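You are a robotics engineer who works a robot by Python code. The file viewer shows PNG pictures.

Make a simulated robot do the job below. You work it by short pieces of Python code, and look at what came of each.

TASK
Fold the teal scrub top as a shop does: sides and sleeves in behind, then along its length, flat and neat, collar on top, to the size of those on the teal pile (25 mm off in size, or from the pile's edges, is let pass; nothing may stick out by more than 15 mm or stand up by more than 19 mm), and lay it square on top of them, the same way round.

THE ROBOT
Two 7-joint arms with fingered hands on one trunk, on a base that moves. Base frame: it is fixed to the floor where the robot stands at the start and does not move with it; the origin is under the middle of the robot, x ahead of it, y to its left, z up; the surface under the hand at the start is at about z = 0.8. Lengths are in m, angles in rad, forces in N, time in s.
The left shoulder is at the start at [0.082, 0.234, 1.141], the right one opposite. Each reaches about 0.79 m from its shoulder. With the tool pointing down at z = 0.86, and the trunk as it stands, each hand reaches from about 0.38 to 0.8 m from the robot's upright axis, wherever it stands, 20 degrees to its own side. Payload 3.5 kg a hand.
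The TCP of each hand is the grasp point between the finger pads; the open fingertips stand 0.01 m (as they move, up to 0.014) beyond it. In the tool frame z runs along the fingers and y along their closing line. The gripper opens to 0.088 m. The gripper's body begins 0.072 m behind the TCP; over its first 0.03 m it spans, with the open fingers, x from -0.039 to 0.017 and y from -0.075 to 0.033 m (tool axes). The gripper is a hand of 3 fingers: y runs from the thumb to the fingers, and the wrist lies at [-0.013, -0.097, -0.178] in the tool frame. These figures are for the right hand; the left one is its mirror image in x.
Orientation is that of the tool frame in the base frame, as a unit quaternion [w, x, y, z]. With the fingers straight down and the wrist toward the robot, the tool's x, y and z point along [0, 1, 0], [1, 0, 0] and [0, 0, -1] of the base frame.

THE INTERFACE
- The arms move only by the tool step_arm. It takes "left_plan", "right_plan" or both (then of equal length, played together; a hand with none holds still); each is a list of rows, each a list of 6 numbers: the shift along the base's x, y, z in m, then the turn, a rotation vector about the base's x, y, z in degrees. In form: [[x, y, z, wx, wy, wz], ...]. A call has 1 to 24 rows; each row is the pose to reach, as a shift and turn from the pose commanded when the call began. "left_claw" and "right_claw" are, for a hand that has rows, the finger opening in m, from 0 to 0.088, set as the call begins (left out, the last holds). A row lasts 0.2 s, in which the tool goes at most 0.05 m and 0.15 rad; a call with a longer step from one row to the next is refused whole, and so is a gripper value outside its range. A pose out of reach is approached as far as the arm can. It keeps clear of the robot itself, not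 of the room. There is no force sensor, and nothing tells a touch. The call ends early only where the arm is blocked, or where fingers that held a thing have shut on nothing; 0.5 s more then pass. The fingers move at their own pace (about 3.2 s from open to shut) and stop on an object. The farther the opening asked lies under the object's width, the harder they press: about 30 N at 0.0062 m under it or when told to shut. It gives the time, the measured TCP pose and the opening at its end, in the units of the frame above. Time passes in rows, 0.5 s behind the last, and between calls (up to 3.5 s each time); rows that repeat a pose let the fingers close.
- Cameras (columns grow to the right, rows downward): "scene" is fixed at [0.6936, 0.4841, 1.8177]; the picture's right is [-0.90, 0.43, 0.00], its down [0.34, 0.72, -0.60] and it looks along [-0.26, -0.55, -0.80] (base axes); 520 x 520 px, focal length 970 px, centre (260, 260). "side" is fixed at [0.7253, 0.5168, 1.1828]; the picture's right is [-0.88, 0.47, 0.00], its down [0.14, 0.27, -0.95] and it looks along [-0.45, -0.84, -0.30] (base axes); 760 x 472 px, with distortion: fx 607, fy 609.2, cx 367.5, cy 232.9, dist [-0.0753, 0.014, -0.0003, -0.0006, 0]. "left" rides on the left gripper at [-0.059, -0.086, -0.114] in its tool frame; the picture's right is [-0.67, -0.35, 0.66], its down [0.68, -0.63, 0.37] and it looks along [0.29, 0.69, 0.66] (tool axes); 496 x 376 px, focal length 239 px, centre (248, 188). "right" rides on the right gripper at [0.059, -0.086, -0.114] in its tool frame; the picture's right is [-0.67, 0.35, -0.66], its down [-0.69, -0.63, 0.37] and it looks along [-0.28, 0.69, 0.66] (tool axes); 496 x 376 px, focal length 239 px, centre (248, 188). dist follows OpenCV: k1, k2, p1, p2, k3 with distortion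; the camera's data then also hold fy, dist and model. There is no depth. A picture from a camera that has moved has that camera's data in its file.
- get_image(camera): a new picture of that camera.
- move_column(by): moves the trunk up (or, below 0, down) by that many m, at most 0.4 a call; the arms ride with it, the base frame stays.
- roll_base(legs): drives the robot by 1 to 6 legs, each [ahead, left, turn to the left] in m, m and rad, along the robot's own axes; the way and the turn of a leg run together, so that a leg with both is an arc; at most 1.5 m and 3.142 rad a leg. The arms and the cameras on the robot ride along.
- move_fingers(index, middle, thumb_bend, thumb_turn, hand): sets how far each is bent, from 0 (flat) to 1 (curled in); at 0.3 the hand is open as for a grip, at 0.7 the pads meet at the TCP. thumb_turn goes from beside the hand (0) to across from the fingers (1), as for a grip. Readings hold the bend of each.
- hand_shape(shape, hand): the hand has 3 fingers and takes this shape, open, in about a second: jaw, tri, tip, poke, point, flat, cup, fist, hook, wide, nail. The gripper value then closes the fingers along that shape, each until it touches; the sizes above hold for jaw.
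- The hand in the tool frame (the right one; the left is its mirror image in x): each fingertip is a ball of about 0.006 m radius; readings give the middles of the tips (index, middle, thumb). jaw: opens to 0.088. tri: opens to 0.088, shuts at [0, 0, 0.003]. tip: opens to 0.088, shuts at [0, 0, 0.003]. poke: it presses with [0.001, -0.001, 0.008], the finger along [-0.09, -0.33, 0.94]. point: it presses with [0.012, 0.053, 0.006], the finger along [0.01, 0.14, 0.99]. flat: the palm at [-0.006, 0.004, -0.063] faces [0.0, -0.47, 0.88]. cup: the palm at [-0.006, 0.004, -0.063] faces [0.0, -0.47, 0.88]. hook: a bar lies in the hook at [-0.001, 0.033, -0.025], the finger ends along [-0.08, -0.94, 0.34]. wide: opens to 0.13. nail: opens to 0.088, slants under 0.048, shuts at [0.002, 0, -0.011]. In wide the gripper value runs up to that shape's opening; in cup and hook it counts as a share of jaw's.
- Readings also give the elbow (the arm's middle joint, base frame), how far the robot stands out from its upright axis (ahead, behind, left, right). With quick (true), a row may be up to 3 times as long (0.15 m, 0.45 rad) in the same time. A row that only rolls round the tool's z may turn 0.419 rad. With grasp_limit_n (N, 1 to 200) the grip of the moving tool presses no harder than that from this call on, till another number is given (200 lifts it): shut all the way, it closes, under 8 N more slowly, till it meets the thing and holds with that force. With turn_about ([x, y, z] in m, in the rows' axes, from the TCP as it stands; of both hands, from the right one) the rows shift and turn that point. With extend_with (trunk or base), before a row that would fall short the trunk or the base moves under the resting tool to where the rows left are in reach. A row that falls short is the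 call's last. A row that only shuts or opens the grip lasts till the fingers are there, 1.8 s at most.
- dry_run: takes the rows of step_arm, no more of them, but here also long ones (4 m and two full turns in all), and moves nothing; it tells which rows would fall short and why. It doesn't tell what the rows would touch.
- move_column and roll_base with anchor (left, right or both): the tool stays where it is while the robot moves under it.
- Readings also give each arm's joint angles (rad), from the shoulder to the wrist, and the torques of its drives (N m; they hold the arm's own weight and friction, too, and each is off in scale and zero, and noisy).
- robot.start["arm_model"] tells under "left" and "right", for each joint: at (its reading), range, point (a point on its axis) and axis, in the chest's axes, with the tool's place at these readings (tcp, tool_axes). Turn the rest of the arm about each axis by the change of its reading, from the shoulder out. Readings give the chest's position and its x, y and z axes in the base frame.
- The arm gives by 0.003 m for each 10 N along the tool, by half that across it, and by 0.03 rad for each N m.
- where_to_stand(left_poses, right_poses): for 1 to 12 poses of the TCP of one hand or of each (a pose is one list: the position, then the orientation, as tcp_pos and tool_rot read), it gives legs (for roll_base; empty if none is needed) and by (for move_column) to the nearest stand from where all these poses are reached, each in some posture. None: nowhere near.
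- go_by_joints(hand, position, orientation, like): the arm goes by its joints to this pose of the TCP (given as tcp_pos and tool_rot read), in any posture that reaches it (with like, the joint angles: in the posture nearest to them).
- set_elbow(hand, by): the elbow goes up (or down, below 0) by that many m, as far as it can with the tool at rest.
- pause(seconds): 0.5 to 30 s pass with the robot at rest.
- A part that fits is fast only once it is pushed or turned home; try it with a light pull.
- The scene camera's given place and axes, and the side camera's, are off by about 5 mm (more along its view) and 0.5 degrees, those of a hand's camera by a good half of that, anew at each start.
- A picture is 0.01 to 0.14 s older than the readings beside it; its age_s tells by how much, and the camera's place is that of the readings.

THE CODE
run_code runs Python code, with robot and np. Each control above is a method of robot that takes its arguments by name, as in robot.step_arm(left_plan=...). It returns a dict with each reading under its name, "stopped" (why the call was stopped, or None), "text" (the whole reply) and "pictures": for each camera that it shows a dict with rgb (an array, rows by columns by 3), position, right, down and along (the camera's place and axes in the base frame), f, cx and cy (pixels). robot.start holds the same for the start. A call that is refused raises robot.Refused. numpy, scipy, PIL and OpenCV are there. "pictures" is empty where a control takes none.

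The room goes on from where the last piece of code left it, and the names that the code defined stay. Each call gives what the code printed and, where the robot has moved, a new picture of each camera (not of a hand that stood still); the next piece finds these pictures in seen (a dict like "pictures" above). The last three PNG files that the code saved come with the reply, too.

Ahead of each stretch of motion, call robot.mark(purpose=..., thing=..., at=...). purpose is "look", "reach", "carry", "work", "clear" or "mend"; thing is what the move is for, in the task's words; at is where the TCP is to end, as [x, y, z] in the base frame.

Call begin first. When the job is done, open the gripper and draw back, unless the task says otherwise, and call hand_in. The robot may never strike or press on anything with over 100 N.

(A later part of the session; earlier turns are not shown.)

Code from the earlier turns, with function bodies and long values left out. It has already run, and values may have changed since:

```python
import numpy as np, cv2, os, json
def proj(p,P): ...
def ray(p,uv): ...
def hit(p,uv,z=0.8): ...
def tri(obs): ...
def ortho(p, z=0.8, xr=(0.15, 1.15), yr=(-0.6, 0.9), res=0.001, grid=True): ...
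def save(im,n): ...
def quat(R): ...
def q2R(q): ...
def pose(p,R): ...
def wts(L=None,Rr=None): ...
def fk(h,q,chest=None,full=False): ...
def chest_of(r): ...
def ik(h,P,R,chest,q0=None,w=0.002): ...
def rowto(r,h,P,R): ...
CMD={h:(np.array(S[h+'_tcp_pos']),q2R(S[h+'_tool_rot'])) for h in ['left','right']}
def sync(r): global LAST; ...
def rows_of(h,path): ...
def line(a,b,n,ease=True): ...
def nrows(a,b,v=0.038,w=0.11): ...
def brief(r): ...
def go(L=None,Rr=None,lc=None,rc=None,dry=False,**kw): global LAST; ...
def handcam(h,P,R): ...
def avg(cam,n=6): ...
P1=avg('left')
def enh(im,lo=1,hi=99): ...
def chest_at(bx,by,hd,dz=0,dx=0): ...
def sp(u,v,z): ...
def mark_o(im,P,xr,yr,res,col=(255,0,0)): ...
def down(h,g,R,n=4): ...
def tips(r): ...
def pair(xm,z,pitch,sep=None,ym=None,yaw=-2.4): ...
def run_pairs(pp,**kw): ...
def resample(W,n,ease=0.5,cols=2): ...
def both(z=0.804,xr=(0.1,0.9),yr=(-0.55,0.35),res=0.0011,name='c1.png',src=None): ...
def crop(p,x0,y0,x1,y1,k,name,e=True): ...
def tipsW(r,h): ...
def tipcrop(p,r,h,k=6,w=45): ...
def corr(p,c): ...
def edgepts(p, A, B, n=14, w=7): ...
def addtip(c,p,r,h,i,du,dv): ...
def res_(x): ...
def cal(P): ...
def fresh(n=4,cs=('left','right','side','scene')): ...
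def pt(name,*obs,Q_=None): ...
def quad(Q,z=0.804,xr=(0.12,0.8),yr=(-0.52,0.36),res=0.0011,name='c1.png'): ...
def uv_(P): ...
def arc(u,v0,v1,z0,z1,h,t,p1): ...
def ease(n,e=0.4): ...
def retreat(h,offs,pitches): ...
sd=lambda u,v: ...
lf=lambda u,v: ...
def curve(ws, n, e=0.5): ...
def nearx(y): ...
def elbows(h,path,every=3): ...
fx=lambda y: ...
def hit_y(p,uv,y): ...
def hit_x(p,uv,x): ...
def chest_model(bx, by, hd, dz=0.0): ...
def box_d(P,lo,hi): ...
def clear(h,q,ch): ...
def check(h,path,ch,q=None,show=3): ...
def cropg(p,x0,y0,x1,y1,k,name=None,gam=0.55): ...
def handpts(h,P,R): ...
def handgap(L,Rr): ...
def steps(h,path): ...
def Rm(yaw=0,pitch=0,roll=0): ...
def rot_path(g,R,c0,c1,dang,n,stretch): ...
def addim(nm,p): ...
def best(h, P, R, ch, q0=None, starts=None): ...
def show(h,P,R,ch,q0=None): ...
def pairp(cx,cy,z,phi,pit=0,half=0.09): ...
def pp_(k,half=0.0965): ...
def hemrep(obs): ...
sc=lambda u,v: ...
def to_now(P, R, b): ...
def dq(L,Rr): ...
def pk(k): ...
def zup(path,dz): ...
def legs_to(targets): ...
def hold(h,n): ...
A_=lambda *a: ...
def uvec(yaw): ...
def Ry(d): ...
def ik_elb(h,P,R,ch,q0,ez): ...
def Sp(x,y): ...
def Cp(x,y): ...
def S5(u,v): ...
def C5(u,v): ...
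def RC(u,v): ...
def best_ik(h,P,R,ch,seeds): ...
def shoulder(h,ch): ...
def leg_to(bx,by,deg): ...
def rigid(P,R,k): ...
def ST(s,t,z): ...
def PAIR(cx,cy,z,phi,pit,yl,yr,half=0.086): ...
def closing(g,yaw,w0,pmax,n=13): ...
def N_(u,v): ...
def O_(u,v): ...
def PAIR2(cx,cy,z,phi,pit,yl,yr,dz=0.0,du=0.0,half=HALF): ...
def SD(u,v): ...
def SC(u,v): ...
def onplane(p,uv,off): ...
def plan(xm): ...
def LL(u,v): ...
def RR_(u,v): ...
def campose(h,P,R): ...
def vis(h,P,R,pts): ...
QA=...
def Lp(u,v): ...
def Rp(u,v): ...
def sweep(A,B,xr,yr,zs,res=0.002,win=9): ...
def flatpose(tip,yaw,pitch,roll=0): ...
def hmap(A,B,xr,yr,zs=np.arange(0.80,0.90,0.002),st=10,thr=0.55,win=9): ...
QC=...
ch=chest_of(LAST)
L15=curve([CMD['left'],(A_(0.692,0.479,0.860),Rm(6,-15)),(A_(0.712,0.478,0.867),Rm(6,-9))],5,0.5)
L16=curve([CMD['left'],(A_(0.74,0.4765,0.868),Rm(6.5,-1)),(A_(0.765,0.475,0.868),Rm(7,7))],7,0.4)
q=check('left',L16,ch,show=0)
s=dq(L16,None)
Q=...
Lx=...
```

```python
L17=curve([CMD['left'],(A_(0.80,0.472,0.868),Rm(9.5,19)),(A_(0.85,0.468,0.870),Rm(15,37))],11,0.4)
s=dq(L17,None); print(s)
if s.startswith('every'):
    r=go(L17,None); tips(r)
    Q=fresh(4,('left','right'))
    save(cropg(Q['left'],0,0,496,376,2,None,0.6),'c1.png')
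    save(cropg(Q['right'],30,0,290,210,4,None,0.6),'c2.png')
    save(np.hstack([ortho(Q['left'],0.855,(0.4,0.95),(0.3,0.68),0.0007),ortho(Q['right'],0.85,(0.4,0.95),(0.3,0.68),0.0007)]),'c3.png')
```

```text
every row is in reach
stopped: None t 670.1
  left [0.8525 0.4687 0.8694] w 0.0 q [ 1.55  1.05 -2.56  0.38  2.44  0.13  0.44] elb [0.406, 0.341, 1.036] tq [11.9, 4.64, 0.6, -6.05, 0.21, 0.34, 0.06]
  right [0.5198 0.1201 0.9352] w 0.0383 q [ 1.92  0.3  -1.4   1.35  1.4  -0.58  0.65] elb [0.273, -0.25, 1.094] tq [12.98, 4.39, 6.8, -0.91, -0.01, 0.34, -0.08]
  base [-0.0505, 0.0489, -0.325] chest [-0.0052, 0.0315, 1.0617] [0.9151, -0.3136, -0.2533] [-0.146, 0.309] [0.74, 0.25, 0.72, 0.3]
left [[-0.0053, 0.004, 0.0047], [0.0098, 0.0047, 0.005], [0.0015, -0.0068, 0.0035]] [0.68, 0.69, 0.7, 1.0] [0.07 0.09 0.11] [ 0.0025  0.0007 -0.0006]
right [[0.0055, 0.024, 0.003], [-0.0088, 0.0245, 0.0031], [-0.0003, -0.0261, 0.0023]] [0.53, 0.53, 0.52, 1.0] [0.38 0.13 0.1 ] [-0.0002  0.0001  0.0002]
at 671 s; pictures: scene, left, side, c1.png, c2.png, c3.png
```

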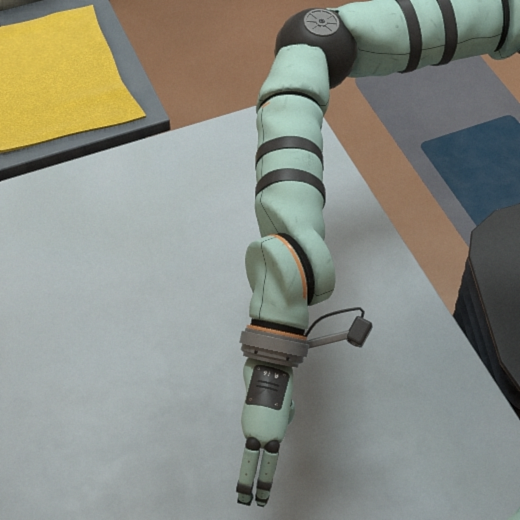

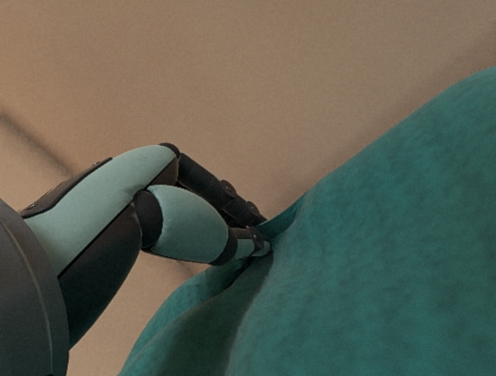

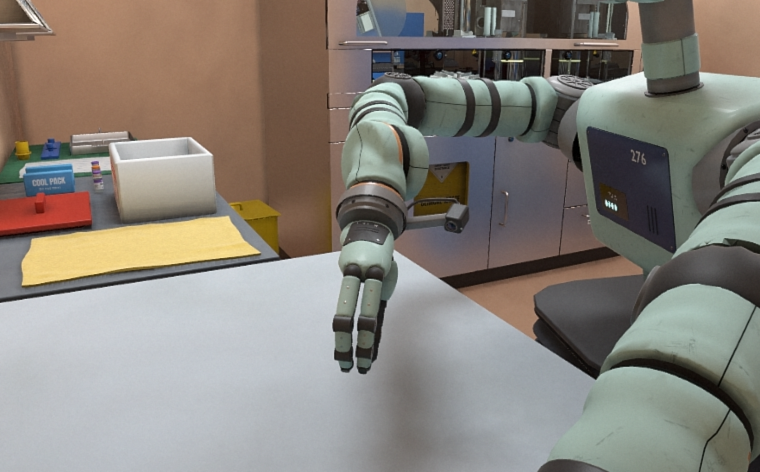

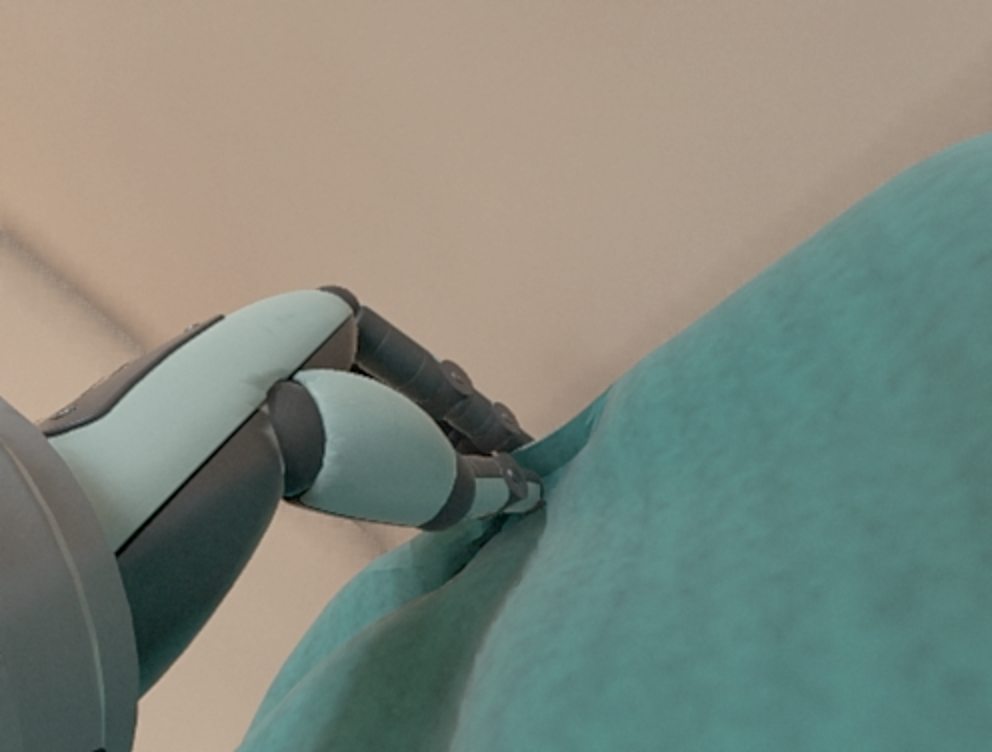

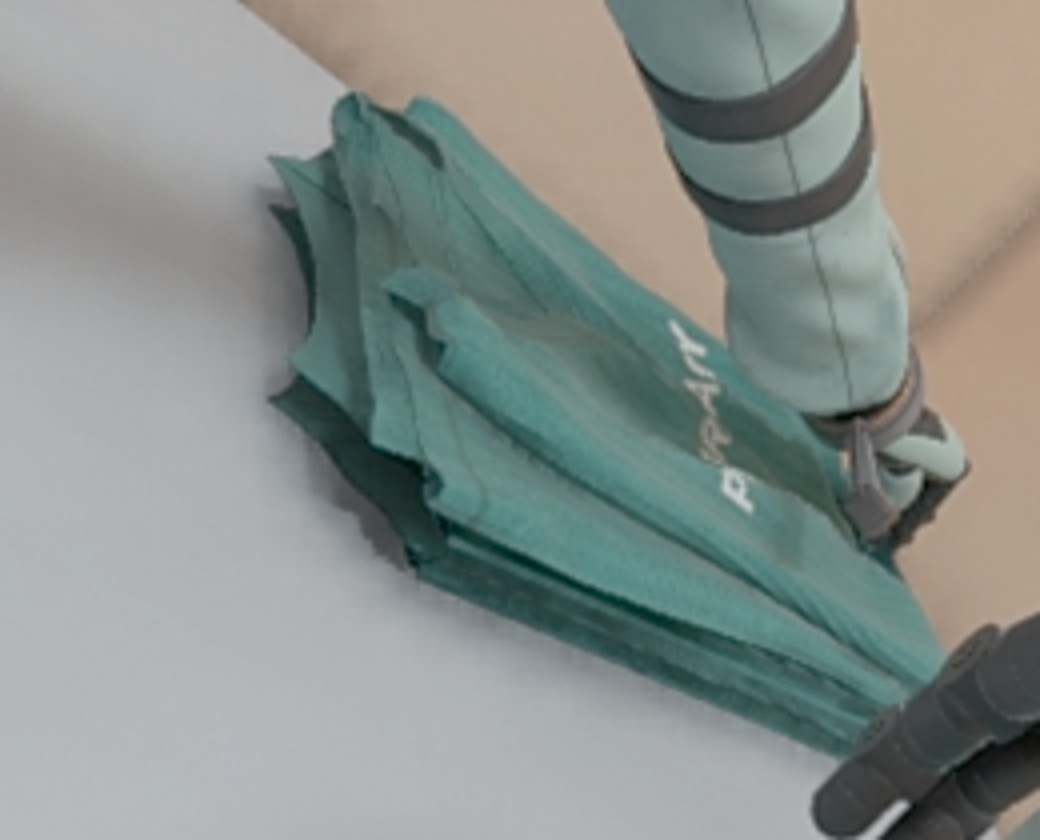

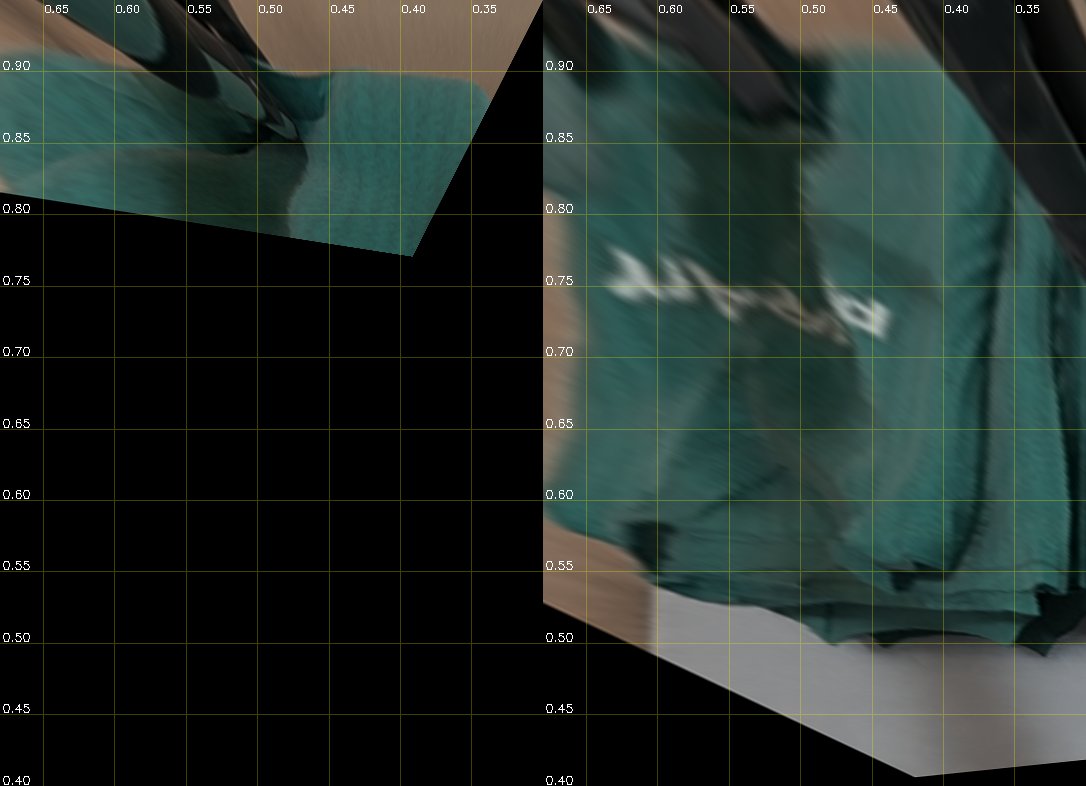

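```python
L18=line(CMD['left'],(A_(0.848,0.468,0.860),Rm(15,36)),2)
s=dq(L18,None); print(s)
if s.startswith('every'):
    r=go(L18,None); tips(r)
    robot.mark(purpose="clear",thing="teal scrub top",at=[0.58,0.50,1.0])
    r=robot.move_fingers(index=0.42,middle=0.42,hand='left'); LAST=r; tips(r)
    Q=fresh(4,('left','right'))
    save(cropg(Q['left'],0,0,496,376,2,None,0.6),'c1.png')
    L19=curve([CMD['left'],(A_(0.842,0.468,0.895),Rm(15,34)),(A_(0.74,0.48,0.97),Rm(16,20)),(A_(0.58,0.50,1.0),Rm(18,5))],12,0.5)
    ch=chest_of(LAST);check('left',L19,ch,show=2); print(dq(L19,None)); steps('left',L19)
    G3=np.array([(x,y,0.86) for x in np.linspace(0.51,0.87,7) for y in np.linspace(0.33,0.62,6)])
    for c in ((0.58,0.5,1.0,18,5),(0.56,0.5,1.03,18,5),(0.55,0.52,1.03,10,5),(0.56,0.54,1.03,5,0),(0.54,0.5,1.05,18,5),(0.58,0.54,1.03,10,-8)):
        print(c,vis('left',c[:3],Rm(*c[3:]),G3).mean())
```

```text
every row is in reach
stopped: None t 671.4
  left [0.8507 0.4683 0.86  ] w 0.0 q [ 1.48  1.05 -2.35  0.33  2.36  0.08  0.36] elb [0.403, 0.343, 1.025] tq [11.52, 5.42, 0.2, -4.64, 0.17, 0.21, 0.03]
  right [0.5198 0.1199 0.9347] w 0.0383 q [ 1.91  0.3  -1.4   1.35  1.4  -0.58  0.65] elb [0.273, -0.25, 1.094] tq [13.4, 4.71, 6.98, -0.87, -0.03, 0.32, -0.09]
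  base [-0.0505, 0.0489, -0.325] chest [-0.0056, 0.0314, 1.0628] [0.9155, -0.3137, -0.2519] [-0.146, 0.309] [0.74, 0.25, 0.72, 0.3]
left [[-0.0049, 0.0047, 0.0035], [0.0098, 0.0047, 0.005], [0.0015, -0.0068, 0.0035]] [0.68, 0.69, 0.7, 1.0] [ 0.05 -0.06  0.14] [0.0027 0.0003 0.    ]
right [[0.0055, 0.024, 0.003], [-0.0088, 0.0245, 0.0031], [-0.0003, -0.0261, 0.0023]] [0.53, 0.53, 0.52, 1.0] [0.38 0.13 0.1 ] [-0.0002 -0.0001 -0.0003]
left [[-0.006, 0.0399, 0.0031], [0.0089, 0.0367, 0.0027], [-0.0061, 0.0307, -0.0181]] [0.39, 0.42, 0.88, 0.71] [ 0.05 -0.06  0.14] [ 0.003   0.0004 -0.0005]
right [[0.0055, 0.024, 0.003], [-0.0088, 0.0245, 0.0031], [-0.0003, -0.0261, 0.0023]] [0.53, 0.53, 0.52, 1.0] [0.38 0.13 0.1 ] [ 0.0001  0.0001 -0.0002]
   left [0.85 0.47 0.88] err 0.0 0.0 elb [0.41 0.35 1.05] clr [0.12 0.07 0.27 0.13] q [ 1.6  1.1 -2.5  0.5  2.6  0.1  0.3]
   left [0.83 0.47 0.92] err 0.003 1.6 elb [0.39 0.37 1.11] clr [0.12 0.12 0.26 0.14] q [ 1.8  1.2 -2.5  0.7  2.8  0.  -0.1]
   left [0.77 0.48 0.96] err 0.0 0.0 elb [0.34 0.44 1.15] clr [0.12 0.17 0.26 0.15] q [ 2.   1.6 -2.2  1.1  1.3 -0.4  1.2]
   left [0.71 0.48 0.98] err 0.0 0.0 elb [0.28 0.48 1.16] clr [0.12 0.2  0.24 0.16] q [ 2.1  1.8 -2.1  1.3  1.5 -0.7  1. ]
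   left [0.65 0.49 0.99] err 0.0 0.0 elb [0.24 0.5  1.15] clr [0.12 0.2  0.22 0.17] q [ 2.2  2.  -2.   1.5  1.6 -1.   1. ]
   left [0.6 0.5 1. ] err 0.0 0.0 elb [0.2  0.52 1.13] clr [0.11 0.2  0.2  0.17] q [ 2.2  2.1 -1.9  1.6  1.6 -1.2  1. ]
   left [0.58 0.5  1.  ] err 0.0 0.0 elb [0.19 0.52 1.13] clr [0.11 0.2  0.2  0.17] q [ 2.3  2.2 -1.9  1.7  1.7 -1.3  1. ]
left worst clear (cab,tab,wall,body) [0.11 0.07 0.2  0.13] maxerr 0.0081
left hand would fall short: row 3, 4, 5, 6, 7, 8, 9, 10, 11, 12 (row 3: joint 3, 5 at its end (1 is at the shoulder); short by 0.013 m and 0.035 rad; another posture of t
left 12 max step 0.037 0.065
(0.58, 0.5, 1.0, 18, 5) 0.7857142857142857
(0.56, 0.5, 1.03, 18, 5) 0.8571428571428571
(0.55, 0.52, 1.03, 10, 5) 0.8333333333333334
(0.56, 0.54, 1.03, 5, 0) 0.8333333333333334
(0.54, 0.5, 1.05, 18, 5) 0.8809523809523809
(0.58, 0.54, 1.03, 10, -8) 0.8333333333333334
at 673 s; pictures: scene, left, side, c1.png
```

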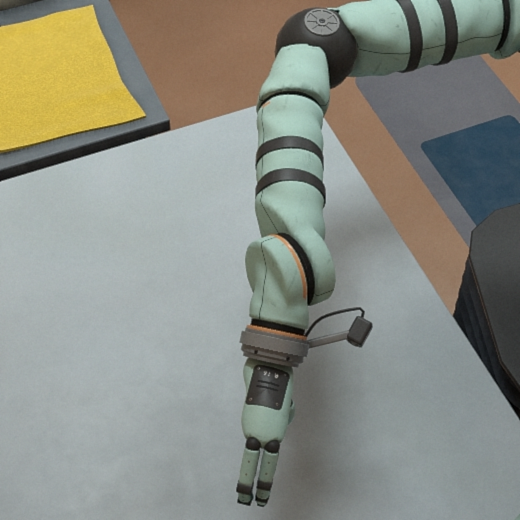

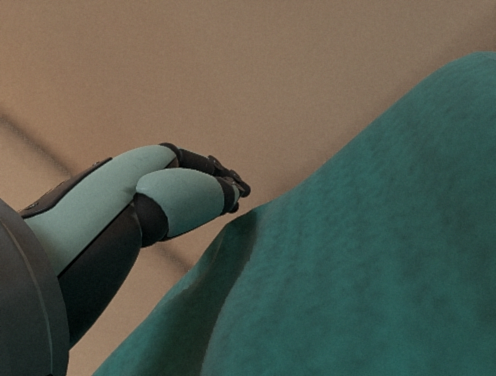

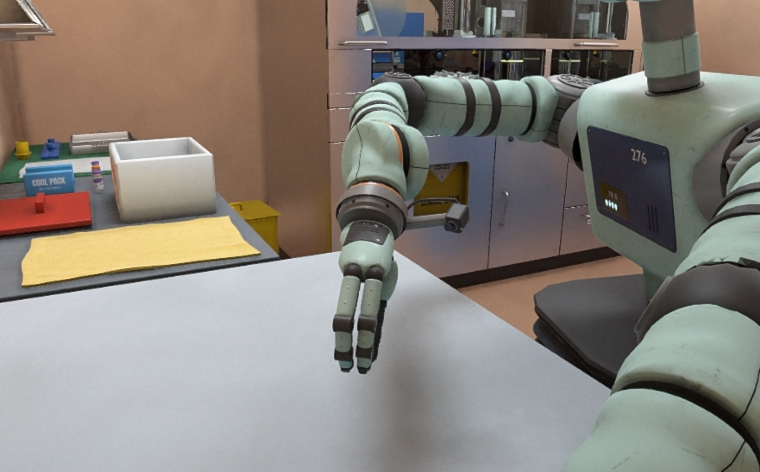

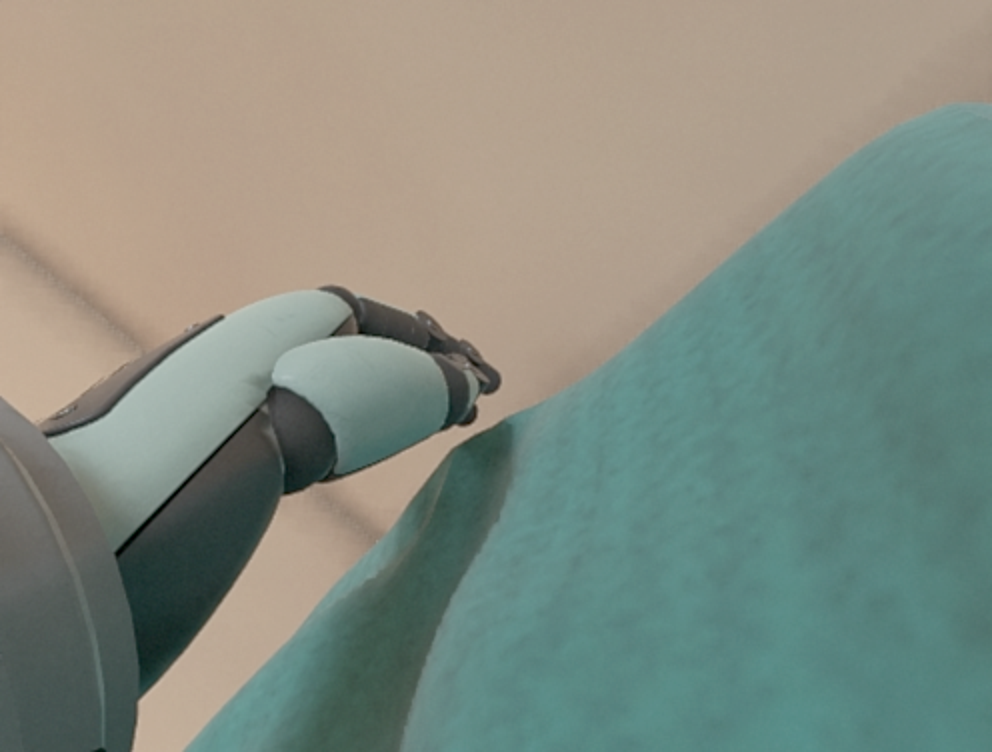

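```python
E=(A_(0.56,0.50,1.03),Rm(18,5))
for w1,w2 in (((0.832,0.468,0.878,14,27),(0.76,0.475,0.93,14,12)),((0.825,0.468,0.88,14,24),(0.74,0.475,0.93,14,6)),((0.83,0.468,0.882,18,28),(0.75,0.475,0.94,18,12))):
    L19=curve([CMD['left'],(A_(*w1[:3]),Rm(*w1[3:])),(A_(*w2[:3]),Rm(*w2[3:])),E],13,0.5)
    s=dq(L19,None); print(w1,s); steps('left',L19); check('left',L19,ch,show=0)
    if s.startswith('every'): break
T=np.array(LAST['left_fingertips'])
print(np.round([min((P+T@R.T)[:,2]) for P,R in L19[:6]],3))
```

```text
(0.832, 0.468, 0.878, 14, 27) every row is in reach
left 13 max step 0.036 0.096
left worst clear (cab,tab,wall,body) [0.1  0.06 0.19 0.14] maxerr 0.0001
[0.883 0.89  0.9   0.915 0.932 0.948]
at 673 s; pictures: scene, side
```

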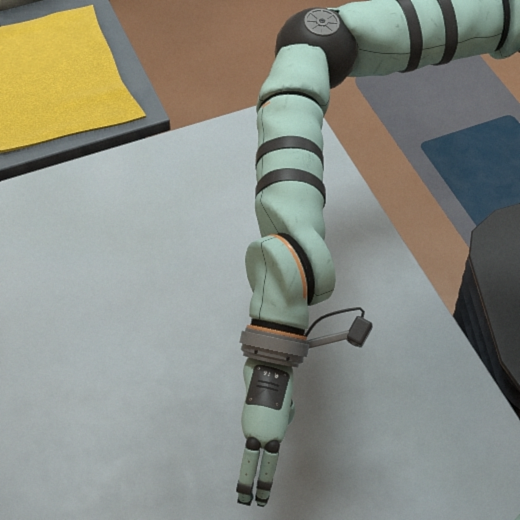

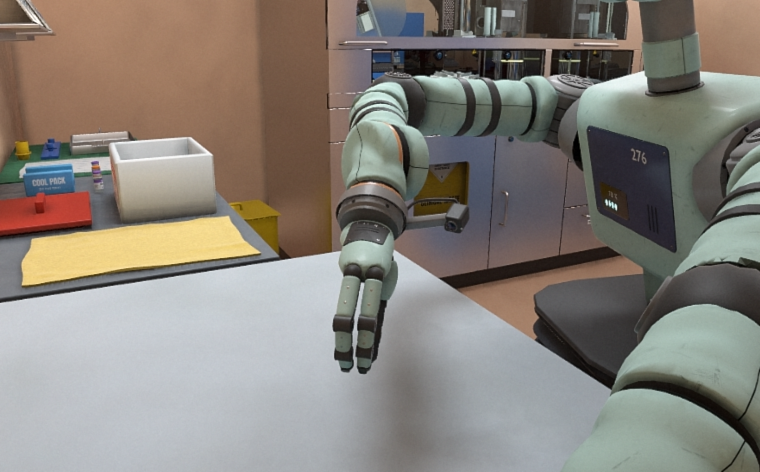

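```python
r=go(L19[:8],None); QD=fresh(6,('left',))
L20=curve([CMD['left'],E],6,0.4); print(dq(L20,None))
r=go(L20,None); tips(r)
Q=fresh(6,('left','right')); QE=Q
save(cropg(Q['left'],170,30,496,376,3,None,0.6),'c1.png')
save(cropg(Q['right'],30,0,290,210,4,None,0.6),'c2.png')
save(np.hstack([ortho(Q['left'],0.855,(0.45,0.95),(0.28,0.68),0.0007),ortho(QD['left'],0.855,(0.45,0.95),(0.28,0.68),0.0007)]),'c3.png')
Z,C=hmap(QD['left'],Q['left'],(0.50,0.88),(0.33,0.64),zs=np.arange(0.825,0.91,0.002),thr=0.4)
```

```text
stopped: None t 675.4
  left [0.6783 0.4841 0.9776] w 0.0084 q [ 2.15  1.87 -2.05  1.38  1.66 -0.9   0.9 ] elb [0.264, 0.485, 1.159] tq [5.64, -1.46, 5.78, -2.06, 0.07, 0.21, 0.0]
  right [0.5201 0.1201 0.9347] w 0.0383 q [ 1.92  0.3  -1.4   1.35  1.41 -0.58  0.65] elb [0.273, -0.25, 1.094] tq [13.36, 4.75, 6.82, -0.61, -0.09, 0.26, 0.01]
  base [-0.0505, 0.0489, -0.325] chest [-0.0054, 0.0319, 1.0616] [0.9152, -0.3136, -0.2531] [-0.146, 0.309] [0.6, 0.25, 0.7, 0.3]
every row is in reach
stopped: None t 677.8
  left [0.561  0.4996 1.03  ] w 0.0084 q [ 2.27  2.23 -1.79  1.73  1.74 -1.44  1.03] elb [0.174, 0.524, 1.126] tq [2.42, -2.64, 6.09, -1.11, 0.05, 0.08, 0.0]
  right [0.52   0.1201 0.9347] w 0.0383 q [ 1.92  0.3  -1.4   1.35  1.41 -0.58  0.64] elb [0.273, -0.25, 1.093] tq [13.48, 5.11, 6.94, -0.56, -0.08, 0.27, -0.02]
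  base [-0.0505, 0.0489, -0.325] chest [-0.006, 0.0321, 1.0619] [0.9154, -0.3137, -0.2523] [-0.146, 0.309] [0.55, 0.25, 0.68, 0.3]
left [[-0.006, 0.0399, 0.0031], [0.0089, 0.0367, 0.0027], [-0.0061, 0.0307, -0.0181]] [0.39, 0.42, 0.88, 0.7] [0.08 0.17 0.01] [ 0.001  -0.0004  0.    ]
right [[0.0055, 0.024, 0.003], [-0.0088, 0.0245, 0.0031], [-0.0003, -0.0261, 0.0023]] [0.53, 0.53, 0.52, 1.0] [0.38 0.13 0.1 ] [ 0.      0.0001 -0.0003]
y      63   61   59   57   55   53   51   49   47   45   43   41   39   37   35
0.87  109    .   49   51   57   57   61   65   63   57   55   55   55   55   55
0.85    .   49   51   59   61   61   65   69   65   61   59   57   57   57   55
0.83   49   55   59   63   65   65   67   65   61   61   59   57   57   61   63
0.81   55   61   61   67   69   71   69   61   59   61   57   53   55   59   71
0.79   57   61   61   69   75   75   67   57   59   61   59   53   53   59   45
0.77   57   59   61   71   75   71   65   55   57   63   63   53   53   61   51
0.75   55   57   59   71   67   67   63   57   57   59   63   55   55   61   81
0.73   53   53   59   67   65   67   61   59   57   55   63   61   55  101    .
0.71   55   57   61   65   63   65   59   59   57   55   61   61   59   59   25
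0.69   57   59   61   65   63   61   57   61   57   55   61   61   67   83   63
0.67   59   59   61   63   63   61   61   63   65   53   59   61    .  107    .
0.65   55   59   61   61   61   63   55   55   69   53   55    .    .    .    .
0.63    .    .    .    .    .    .    .    .   67   67    .    .    .    .    .
0.61    .    .    .    .    .    .    .   73    .    .    .    .    .    .    .
0.59    .    .    .    .    .    .    .    .    .    .    .    .    .    .    .
0.57    .    .    .    .    .    .    .    .    .    .    .    .    .    .    .
0.55    .    .    .    .    .    .    .    .    .    .    .    .    .    .    .
0.53    .    .    .    .    .    .    .    .    .    .    .    .    .    .    .
0.51    .    .    .    .    .    .    .    .    .    .    .    .    .    .    .
at 678 s; pictures: scene, left, side, c1.png, c2.png, c3.png
```

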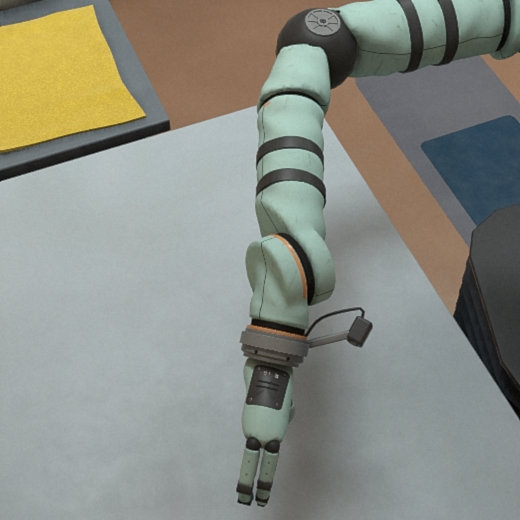

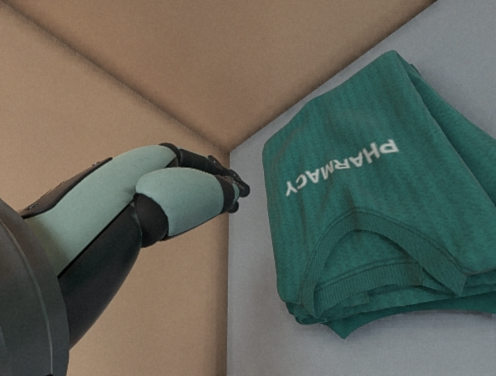

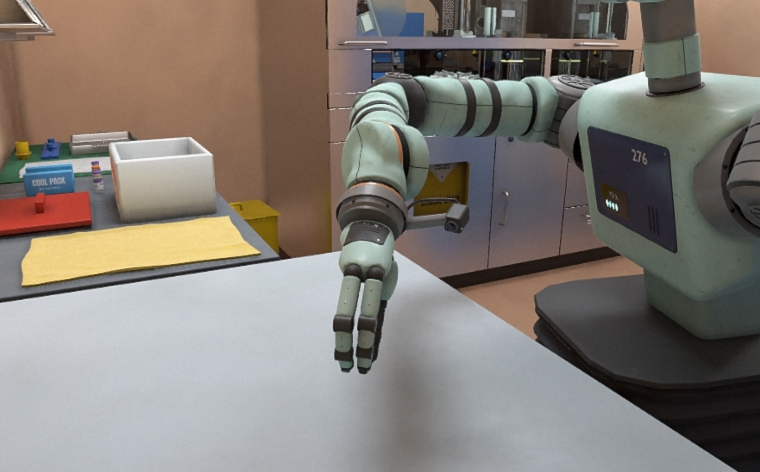

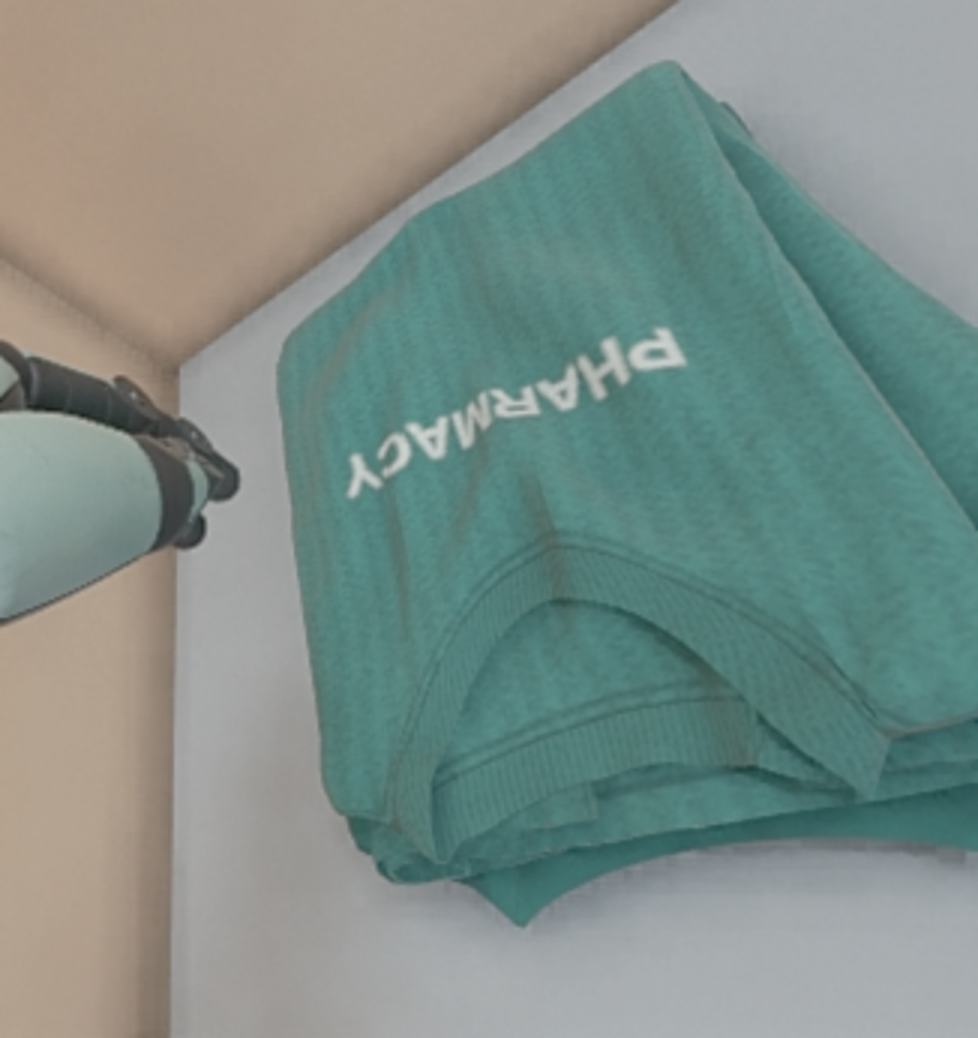

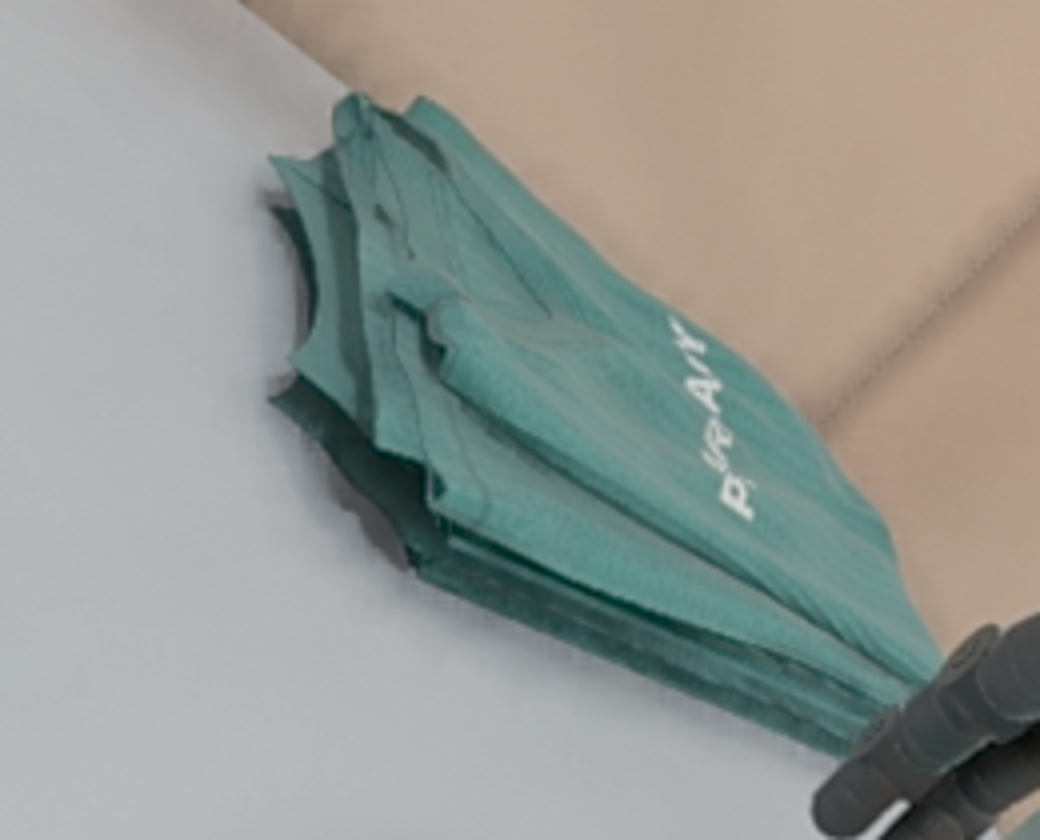

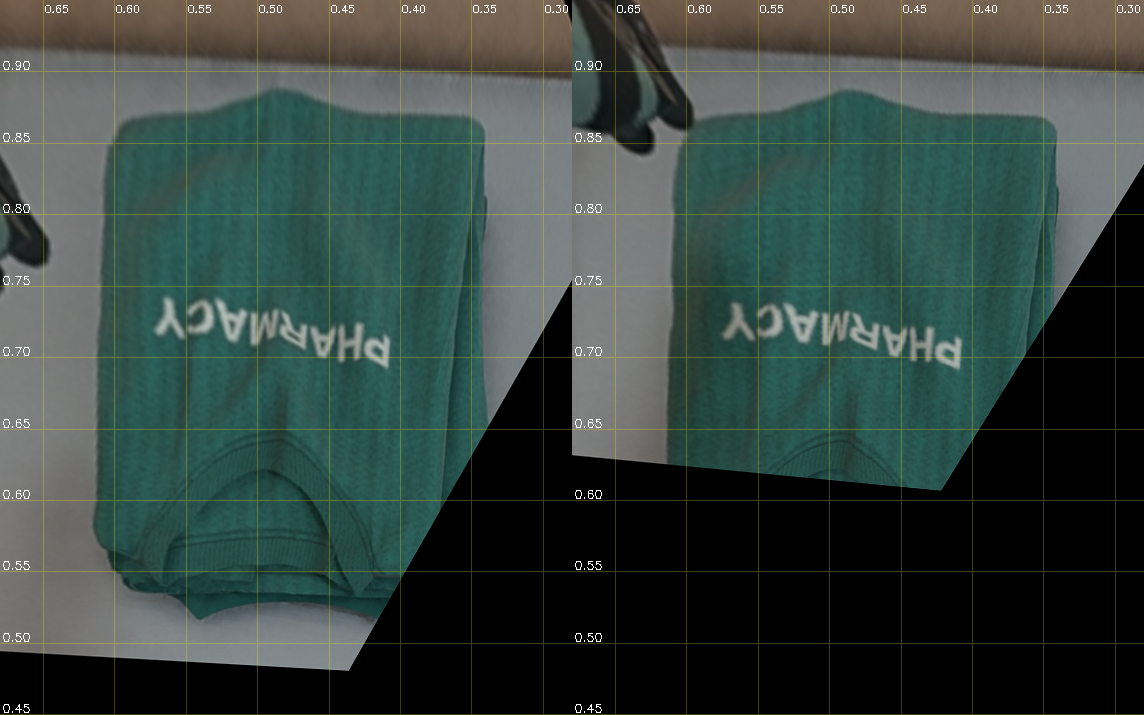

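```python
def Lp(u,v): return ('left',(170+u/3-0.5+1/6,30+v/3-0.5+1/6))
def Rp(u,v): return ('right',(30+u/4-0.5+1/8,v/4-0.5+1/8))
pt('bump',Lp(425,210),Rp(885,527)); pt('pile colL',Lp(522,926),Rp(270,157)); pt('colR tip',Lp(868,798),Rp(388,296)); pt('colL tip',Lp(438,862),Rp(368,108))
pt('shL',Lp(335,810),Rp(418,98)); pt('hemL',Lp(392,880),Rp(337,110)); pt('Ptop',Lp(686,360),Rp(722,500)); pt('Ytop',Lp(346,496),Rp(672,325))
pt('collar V in',Lp(562,598),Rp(548,316))
for n,uv,z in (('hemR1',(440,512),0.843),('hemR2',(378,447),0.841),('shR',(440,372),0.858),('pile colR',(290,357),0.833),('pile nearR top',(445,535),0.833),('bot edge',(620,590),0.843),('bot edge',(800,670),0.843),('top edge',(620,490),0.858),('top edge',(800,618),0.858)):
    print(n,np.round(hit(Q['right'],Rp(*uv)[1],z),3))
print(Q['right']['position'],Q['left']['position'],QD['left']['position'])
# pile outline seen before, at its true height
a=ortho(QA['left'],0.837,(0.45,0.95),(0.28,0.68),0.0007); b=ortho(QC['left'],0.835,(0.45,0.95),(0.28,0.68),0.0007)
p1=P1 if 'rgb' in P1 else P1['left']
save(np.hstack([ortho(p1,0.835,(0.45,0.95),(0.28,0.68),0.0007),b]),'c3.png')
```

```text
bump [0.8512 0.4733 0.8768] [0.002 0.002]
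pile colL [0.5188 0.5564 0.8198] [0.001 0.001]
colR tip [0.5353 0.4307 0.8496] [0.0014 0.0014]
colL tip [0.5393 0.5642 0.8598] [0.0008 0.0008]
shL [0.5641 0.6026 0.8665] [0.0015 0.0015]
hemL [0.5396 0.5975 0.8404] [0.0011 0.0011]
Ptop [0.6896 0.4085 0.8608] [0.0003 0.0003]
Ytop [0.7091 0.5664 0.8666] [0.0002 0.0002]
collar V in [0.6162 0.4876 0.8579] [0.0027 0.0027]
hemR1 [0.544 0.325 0.843]
hemR2 [0.528 0.347 0.841]
shR [0.544 0.381 0.858]
pile colR [0.508 0.387 0.833]
pile nearR top [0.553 0.329 0.833]
bot edge [0.617 0.327 0.843]
bot edge [0.726 0.33  0.843]
top edge [0.618 0.37  0.858]
top edge [0.718 0.347 0.858]
[0.40244614 0.06637537 1.00936919] [0.49253531 0.41627638 1.13325407] [0.5994352  0.40180973 1.07387288]
at 678 s; pictures: c3.png
```

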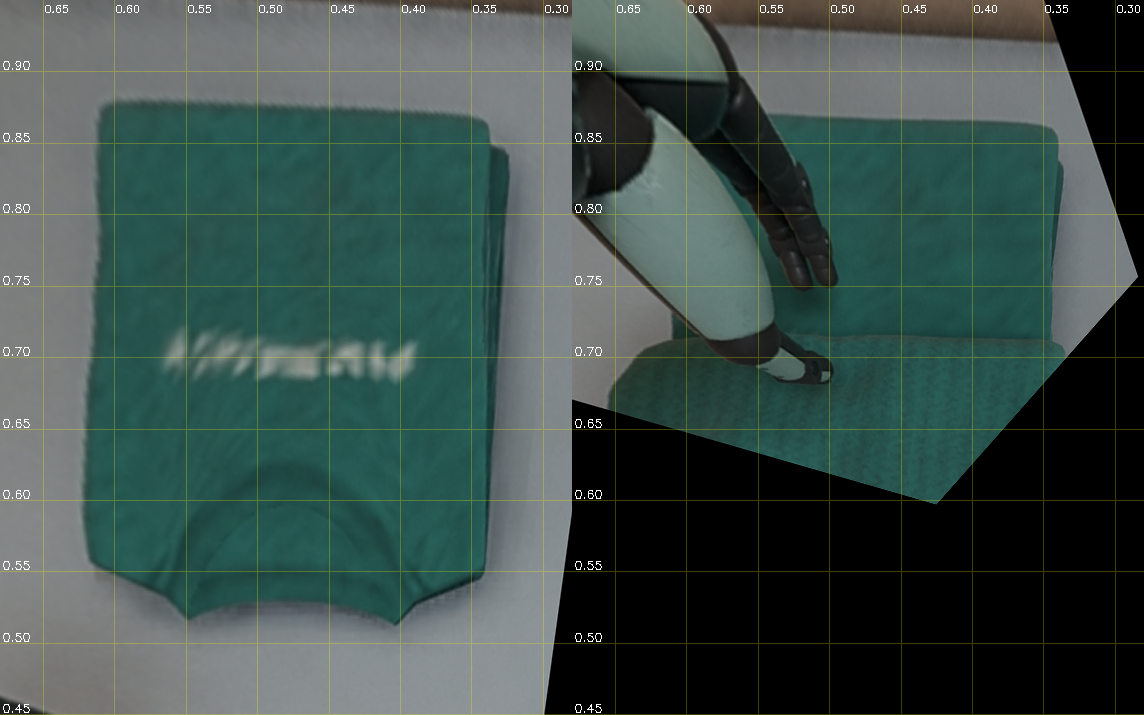

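```python
robot.mark(purpose="work",thing="fold of the teal scrub top",at=[0.79,0.455,0.81])
r=robot.hand_shape(shape='flat',hand='left'); LAST=r
FT=np.array([0.0,0.085,-0.018])
a=flatpose((0.862,0.473,0.905),14,16); b=flatpose((0.864,0.473,0.851),14,16)
L21=curve([CMD['left'],(A_(0.70,0.47,0.94),Rm(15,12)),(a[0]+A_(-0.012,0,0.012),a[1]),b],14,0.6)
ch=chest_of(LAST); q=check('left',L21,ch,show=4); s=dq(L21,None); print(s); steps('left',L21)
print(np.round([P+R@FT for P,R in L21[-7:]],3))
c=flatpose((0.818,0.553,0.853),18,16)
check('left',[c],ch,q)
```

```text
left [0.57 0.5  1.02] err 0.0 0.0 elb [0.18 0.52 1.13] clr [0.1  0.2  0.2  0.17] q [ 2.3  2.2 -1.8  1.7  1.7 -1.4  1. ]
   left [0.65 0.48 0.98] err 0.0 0.0 elb [0.24 0.5  1.15] clr [0.12 0.2  0.22 0.17] q [ 2.2  2.  -2.   1.5  1.6 -1.   1. ]
   left [0.75 0.46 0.9 ] err 0.0 0.0 elb [0.34 0.43 1.14] clr [0.12 0.13 0.27 0.15] q [ 1.9  1.6 -2.1  1.1  1.6 -0.5  1. ]
   left [0.79 0.45 0.82] err 0.0 0.0 elb [0.38 0.39 1.08] clr [0.11 0.05 0.28 0.15] q [ 1.6  1.3 -2.   0.8  1.7 -0.3  0.8]
   left [0.79 0.45 0.81] err 0.0 0.0 elb [0.39 0.39 1.06] clr [0.11 0.04 0.28 0.15] q [ 1.5  1.3 -2.   0.7  1.8 -0.3  0.8]
left worst clear (cab,tab,wall,body) [0.1  0.04 0.2  0.15] maxerr 0.0
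every row is in reach
left 14 max step 0.033 0.024
[[0.802 0.484 0.959]
 [0.828 0.478 0.943]
 [0.846 0.474 0.925]
 [0.855 0.473 0.905]
 [0.86  0.473 0.883]
 [0.863 0.473 0.865]
 [0.864 0.473 0.851]]
   left [0.75 0.53 0.81] err 0.0 0.0 elb [0.36 0.43 1.08] clr [0.11 0.04 0.21 0.16] q [ 1.5  1.4 -2.1  0.9  1.7 -0.2  0.8]
left worst clear (cab,tab,wall,body) [0.11 0.04 0.21 0.16] maxerr 0.0001
at 679 s; pictures: scene, left, side
```

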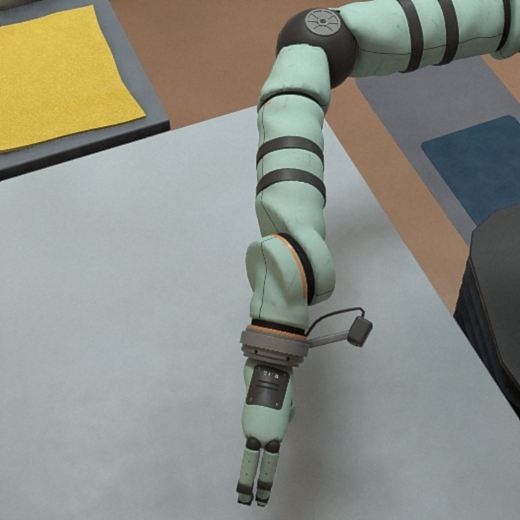

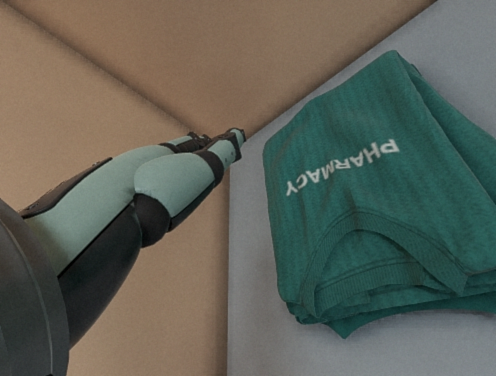

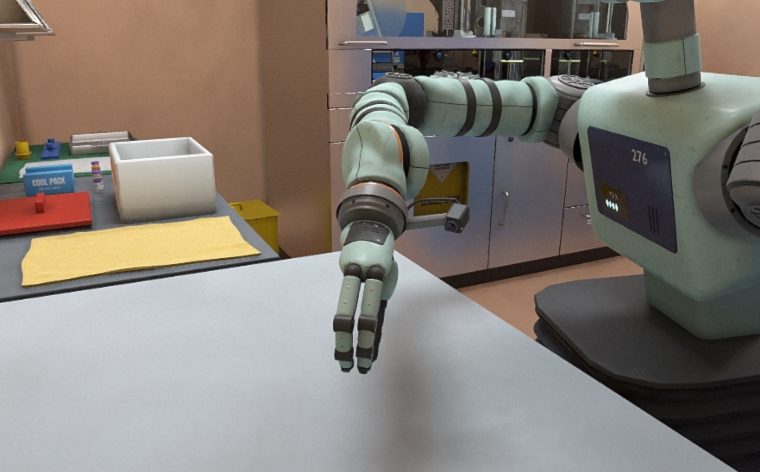

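```python
b0=flatpose((0.864,0.473,0.858),14,16)
L21=curve([CMD['left'],(A_(0.70,0.47,0.94),Rm(15,12)),(a[0]+A_(-0.012,0,0.012),a[1]),b0],14,0.8)
print(dq(L21,None))
r=go(L21,None); tips(r)
Q=fresh(4,('left','right'))
save(cropg(Q['right'],130,40,290,210,5,None,0.6),'c2.png')
```

```text
every row is in reach
stopped: None t 682.6
  left [0.7908 0.4538 0.8177] w 0.0 q [ 1.56  1.3  -2.03  0.77  1.76 -0.28  0.78] elb [0.383, 0.391, 1.0759] tq [11.02, 5.15, 2.83, -3.58, 0.2, 0.14, -0.01]
  right [0.5199 0.1201 0.9348] w 0.0383 q [ 1.92  0.3  -1.4   1.35  1.4  -0.58  0.65] elb [0.273, -0.25, 1.094] tq [13.36, 5.07, 6.95, -0.52, -0.11, 0.27, -0.02]
  base [-0.0505, 0.0489, -0.325] chest [-0.0051, 0.0316, 1.0618] [0.9151, -0.3136, -0.2533] [-0.146, 0.309] [0.74, 0.25, 0.72, 0.3]
left [[-0.0089, 0.0801, -0.0207], [0.0088, 0.0886, -0.0164], [-0.0333, 0.0469, -0.039]] [0.0, 0.0, 0.73, 0.11] [0.05 0.21 0.03] [ 0.0013 -0.0006  0.0004]
right [[0.0055, 0.024, 0.003], [-0.0088, 0.0245, 0.0031], [-0.0003, -0.0261, 0.0023]] [0.53, 0.53, 0.52, 1.0] [0.38 0.13 0.1 ] [-0.0001  0.0001 -0.0002]
at 683 s; pictures: scene, left, side, c2.png
```

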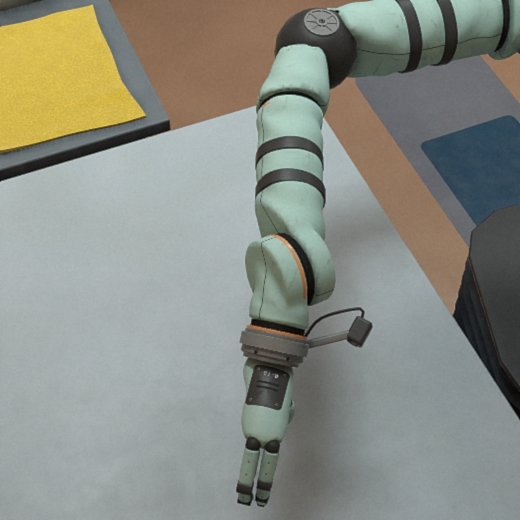

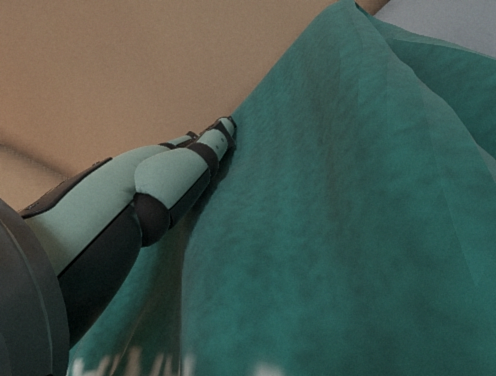

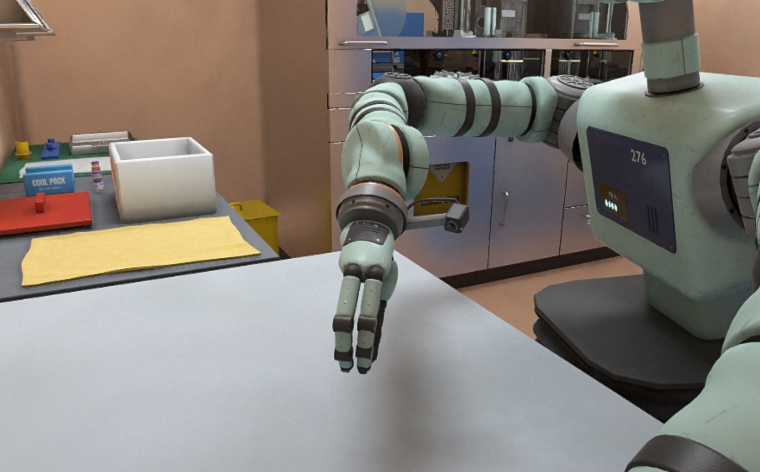

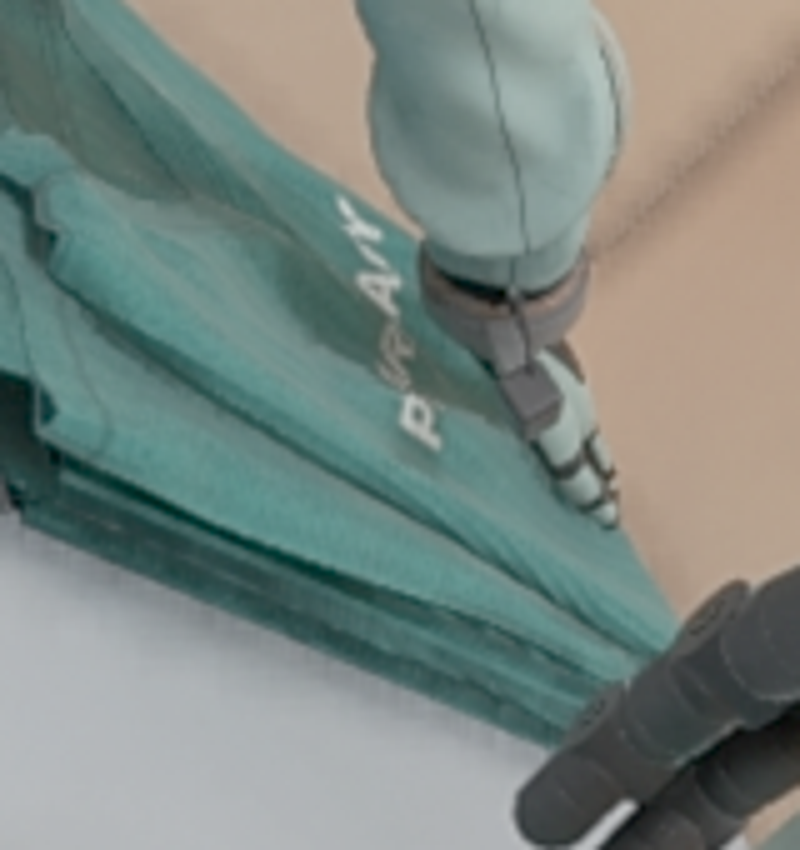

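```python
b=flatpose((0.864,0.473,0.851),14,16)
c=flatpose((0.818,0.553,0.854),16,16)
up1=flatpose((0.860,0.478,0.892),14,16); up2=flatpose((0.822,0.549,0.895),16,16)
L22=line(CMD['left'],b,2)+curve([b,up1,flatpose((0.84,0.515,0.903),15,16),up2,c],12,0.7)
check('left',L22,ch,show=0); s=dq(L22,None); print(s); steps('left',L22)
if s.startswith('every'):
    robot.mark(purpose="work",thing="teal scrub top",at=c[0].tolist())
    r=go(L22,None); tips(r)
    Q=fresh(4,('left','right'))
    save(cropg(Q['right'],130,40,290,210,5,None,0.6),'c2.png')
```

```text
left worst clear (cab,tab,wall,body) [0.11 0.04 0.2  0.15] maxerr 0.0
every row is in reach
left 14 max step 0.021 0.008
stopped: None t 685.7
  left [0.7446 0.5321 0.8149] w 0.0 q [ 1.45  1.48 -1.96  0.86  1.88 -0.18  0.56] elb [0.348, 0.436, 1.083] tq [7.29, 4.99, 2.49, -3.49, 0.13, 0.07, -0.02]
  right [0.5196 0.1199 0.9351] w 0.0383 q [ 1.91  0.3  -1.4   1.35  1.4  -0.58  0.64] elb [0.273, -0.25, 1.094] tq [12.97, 4.55, 6.97, -0.86, 0.0, 0.33, -0.09]
  base [-0.0505, 0.0489, -0.325] chest [-0.0061, 0.0317, 1.0628] [0.9157, -0.3137, -0.2513] [-0.146, 0.309] [0.67, 0.25, 0.78, 0.3]
left [[-0.0089, 0.0801, -0.0207], [0.0093, 0.0895, -0.0179], [-0.0333, 0.0469, -0.039]] [0.0, 0.0, 0.73, 0.11] [-0.08 -0.1  -0.17] [0.0004 0.0003 0.0016]
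right [[0.0055, 0.024, 0.003], [-0.0088, 0.0245, 0.0031], [-0.0003, -0.0261, 0.0023]] [0.53, 0.53, 0.52, 1.0] [0.38 0.13 0.1 ] [-0.0004 -0.0001  0.0001]
at 686 s; pictures: scene, left, side, c2.png
```

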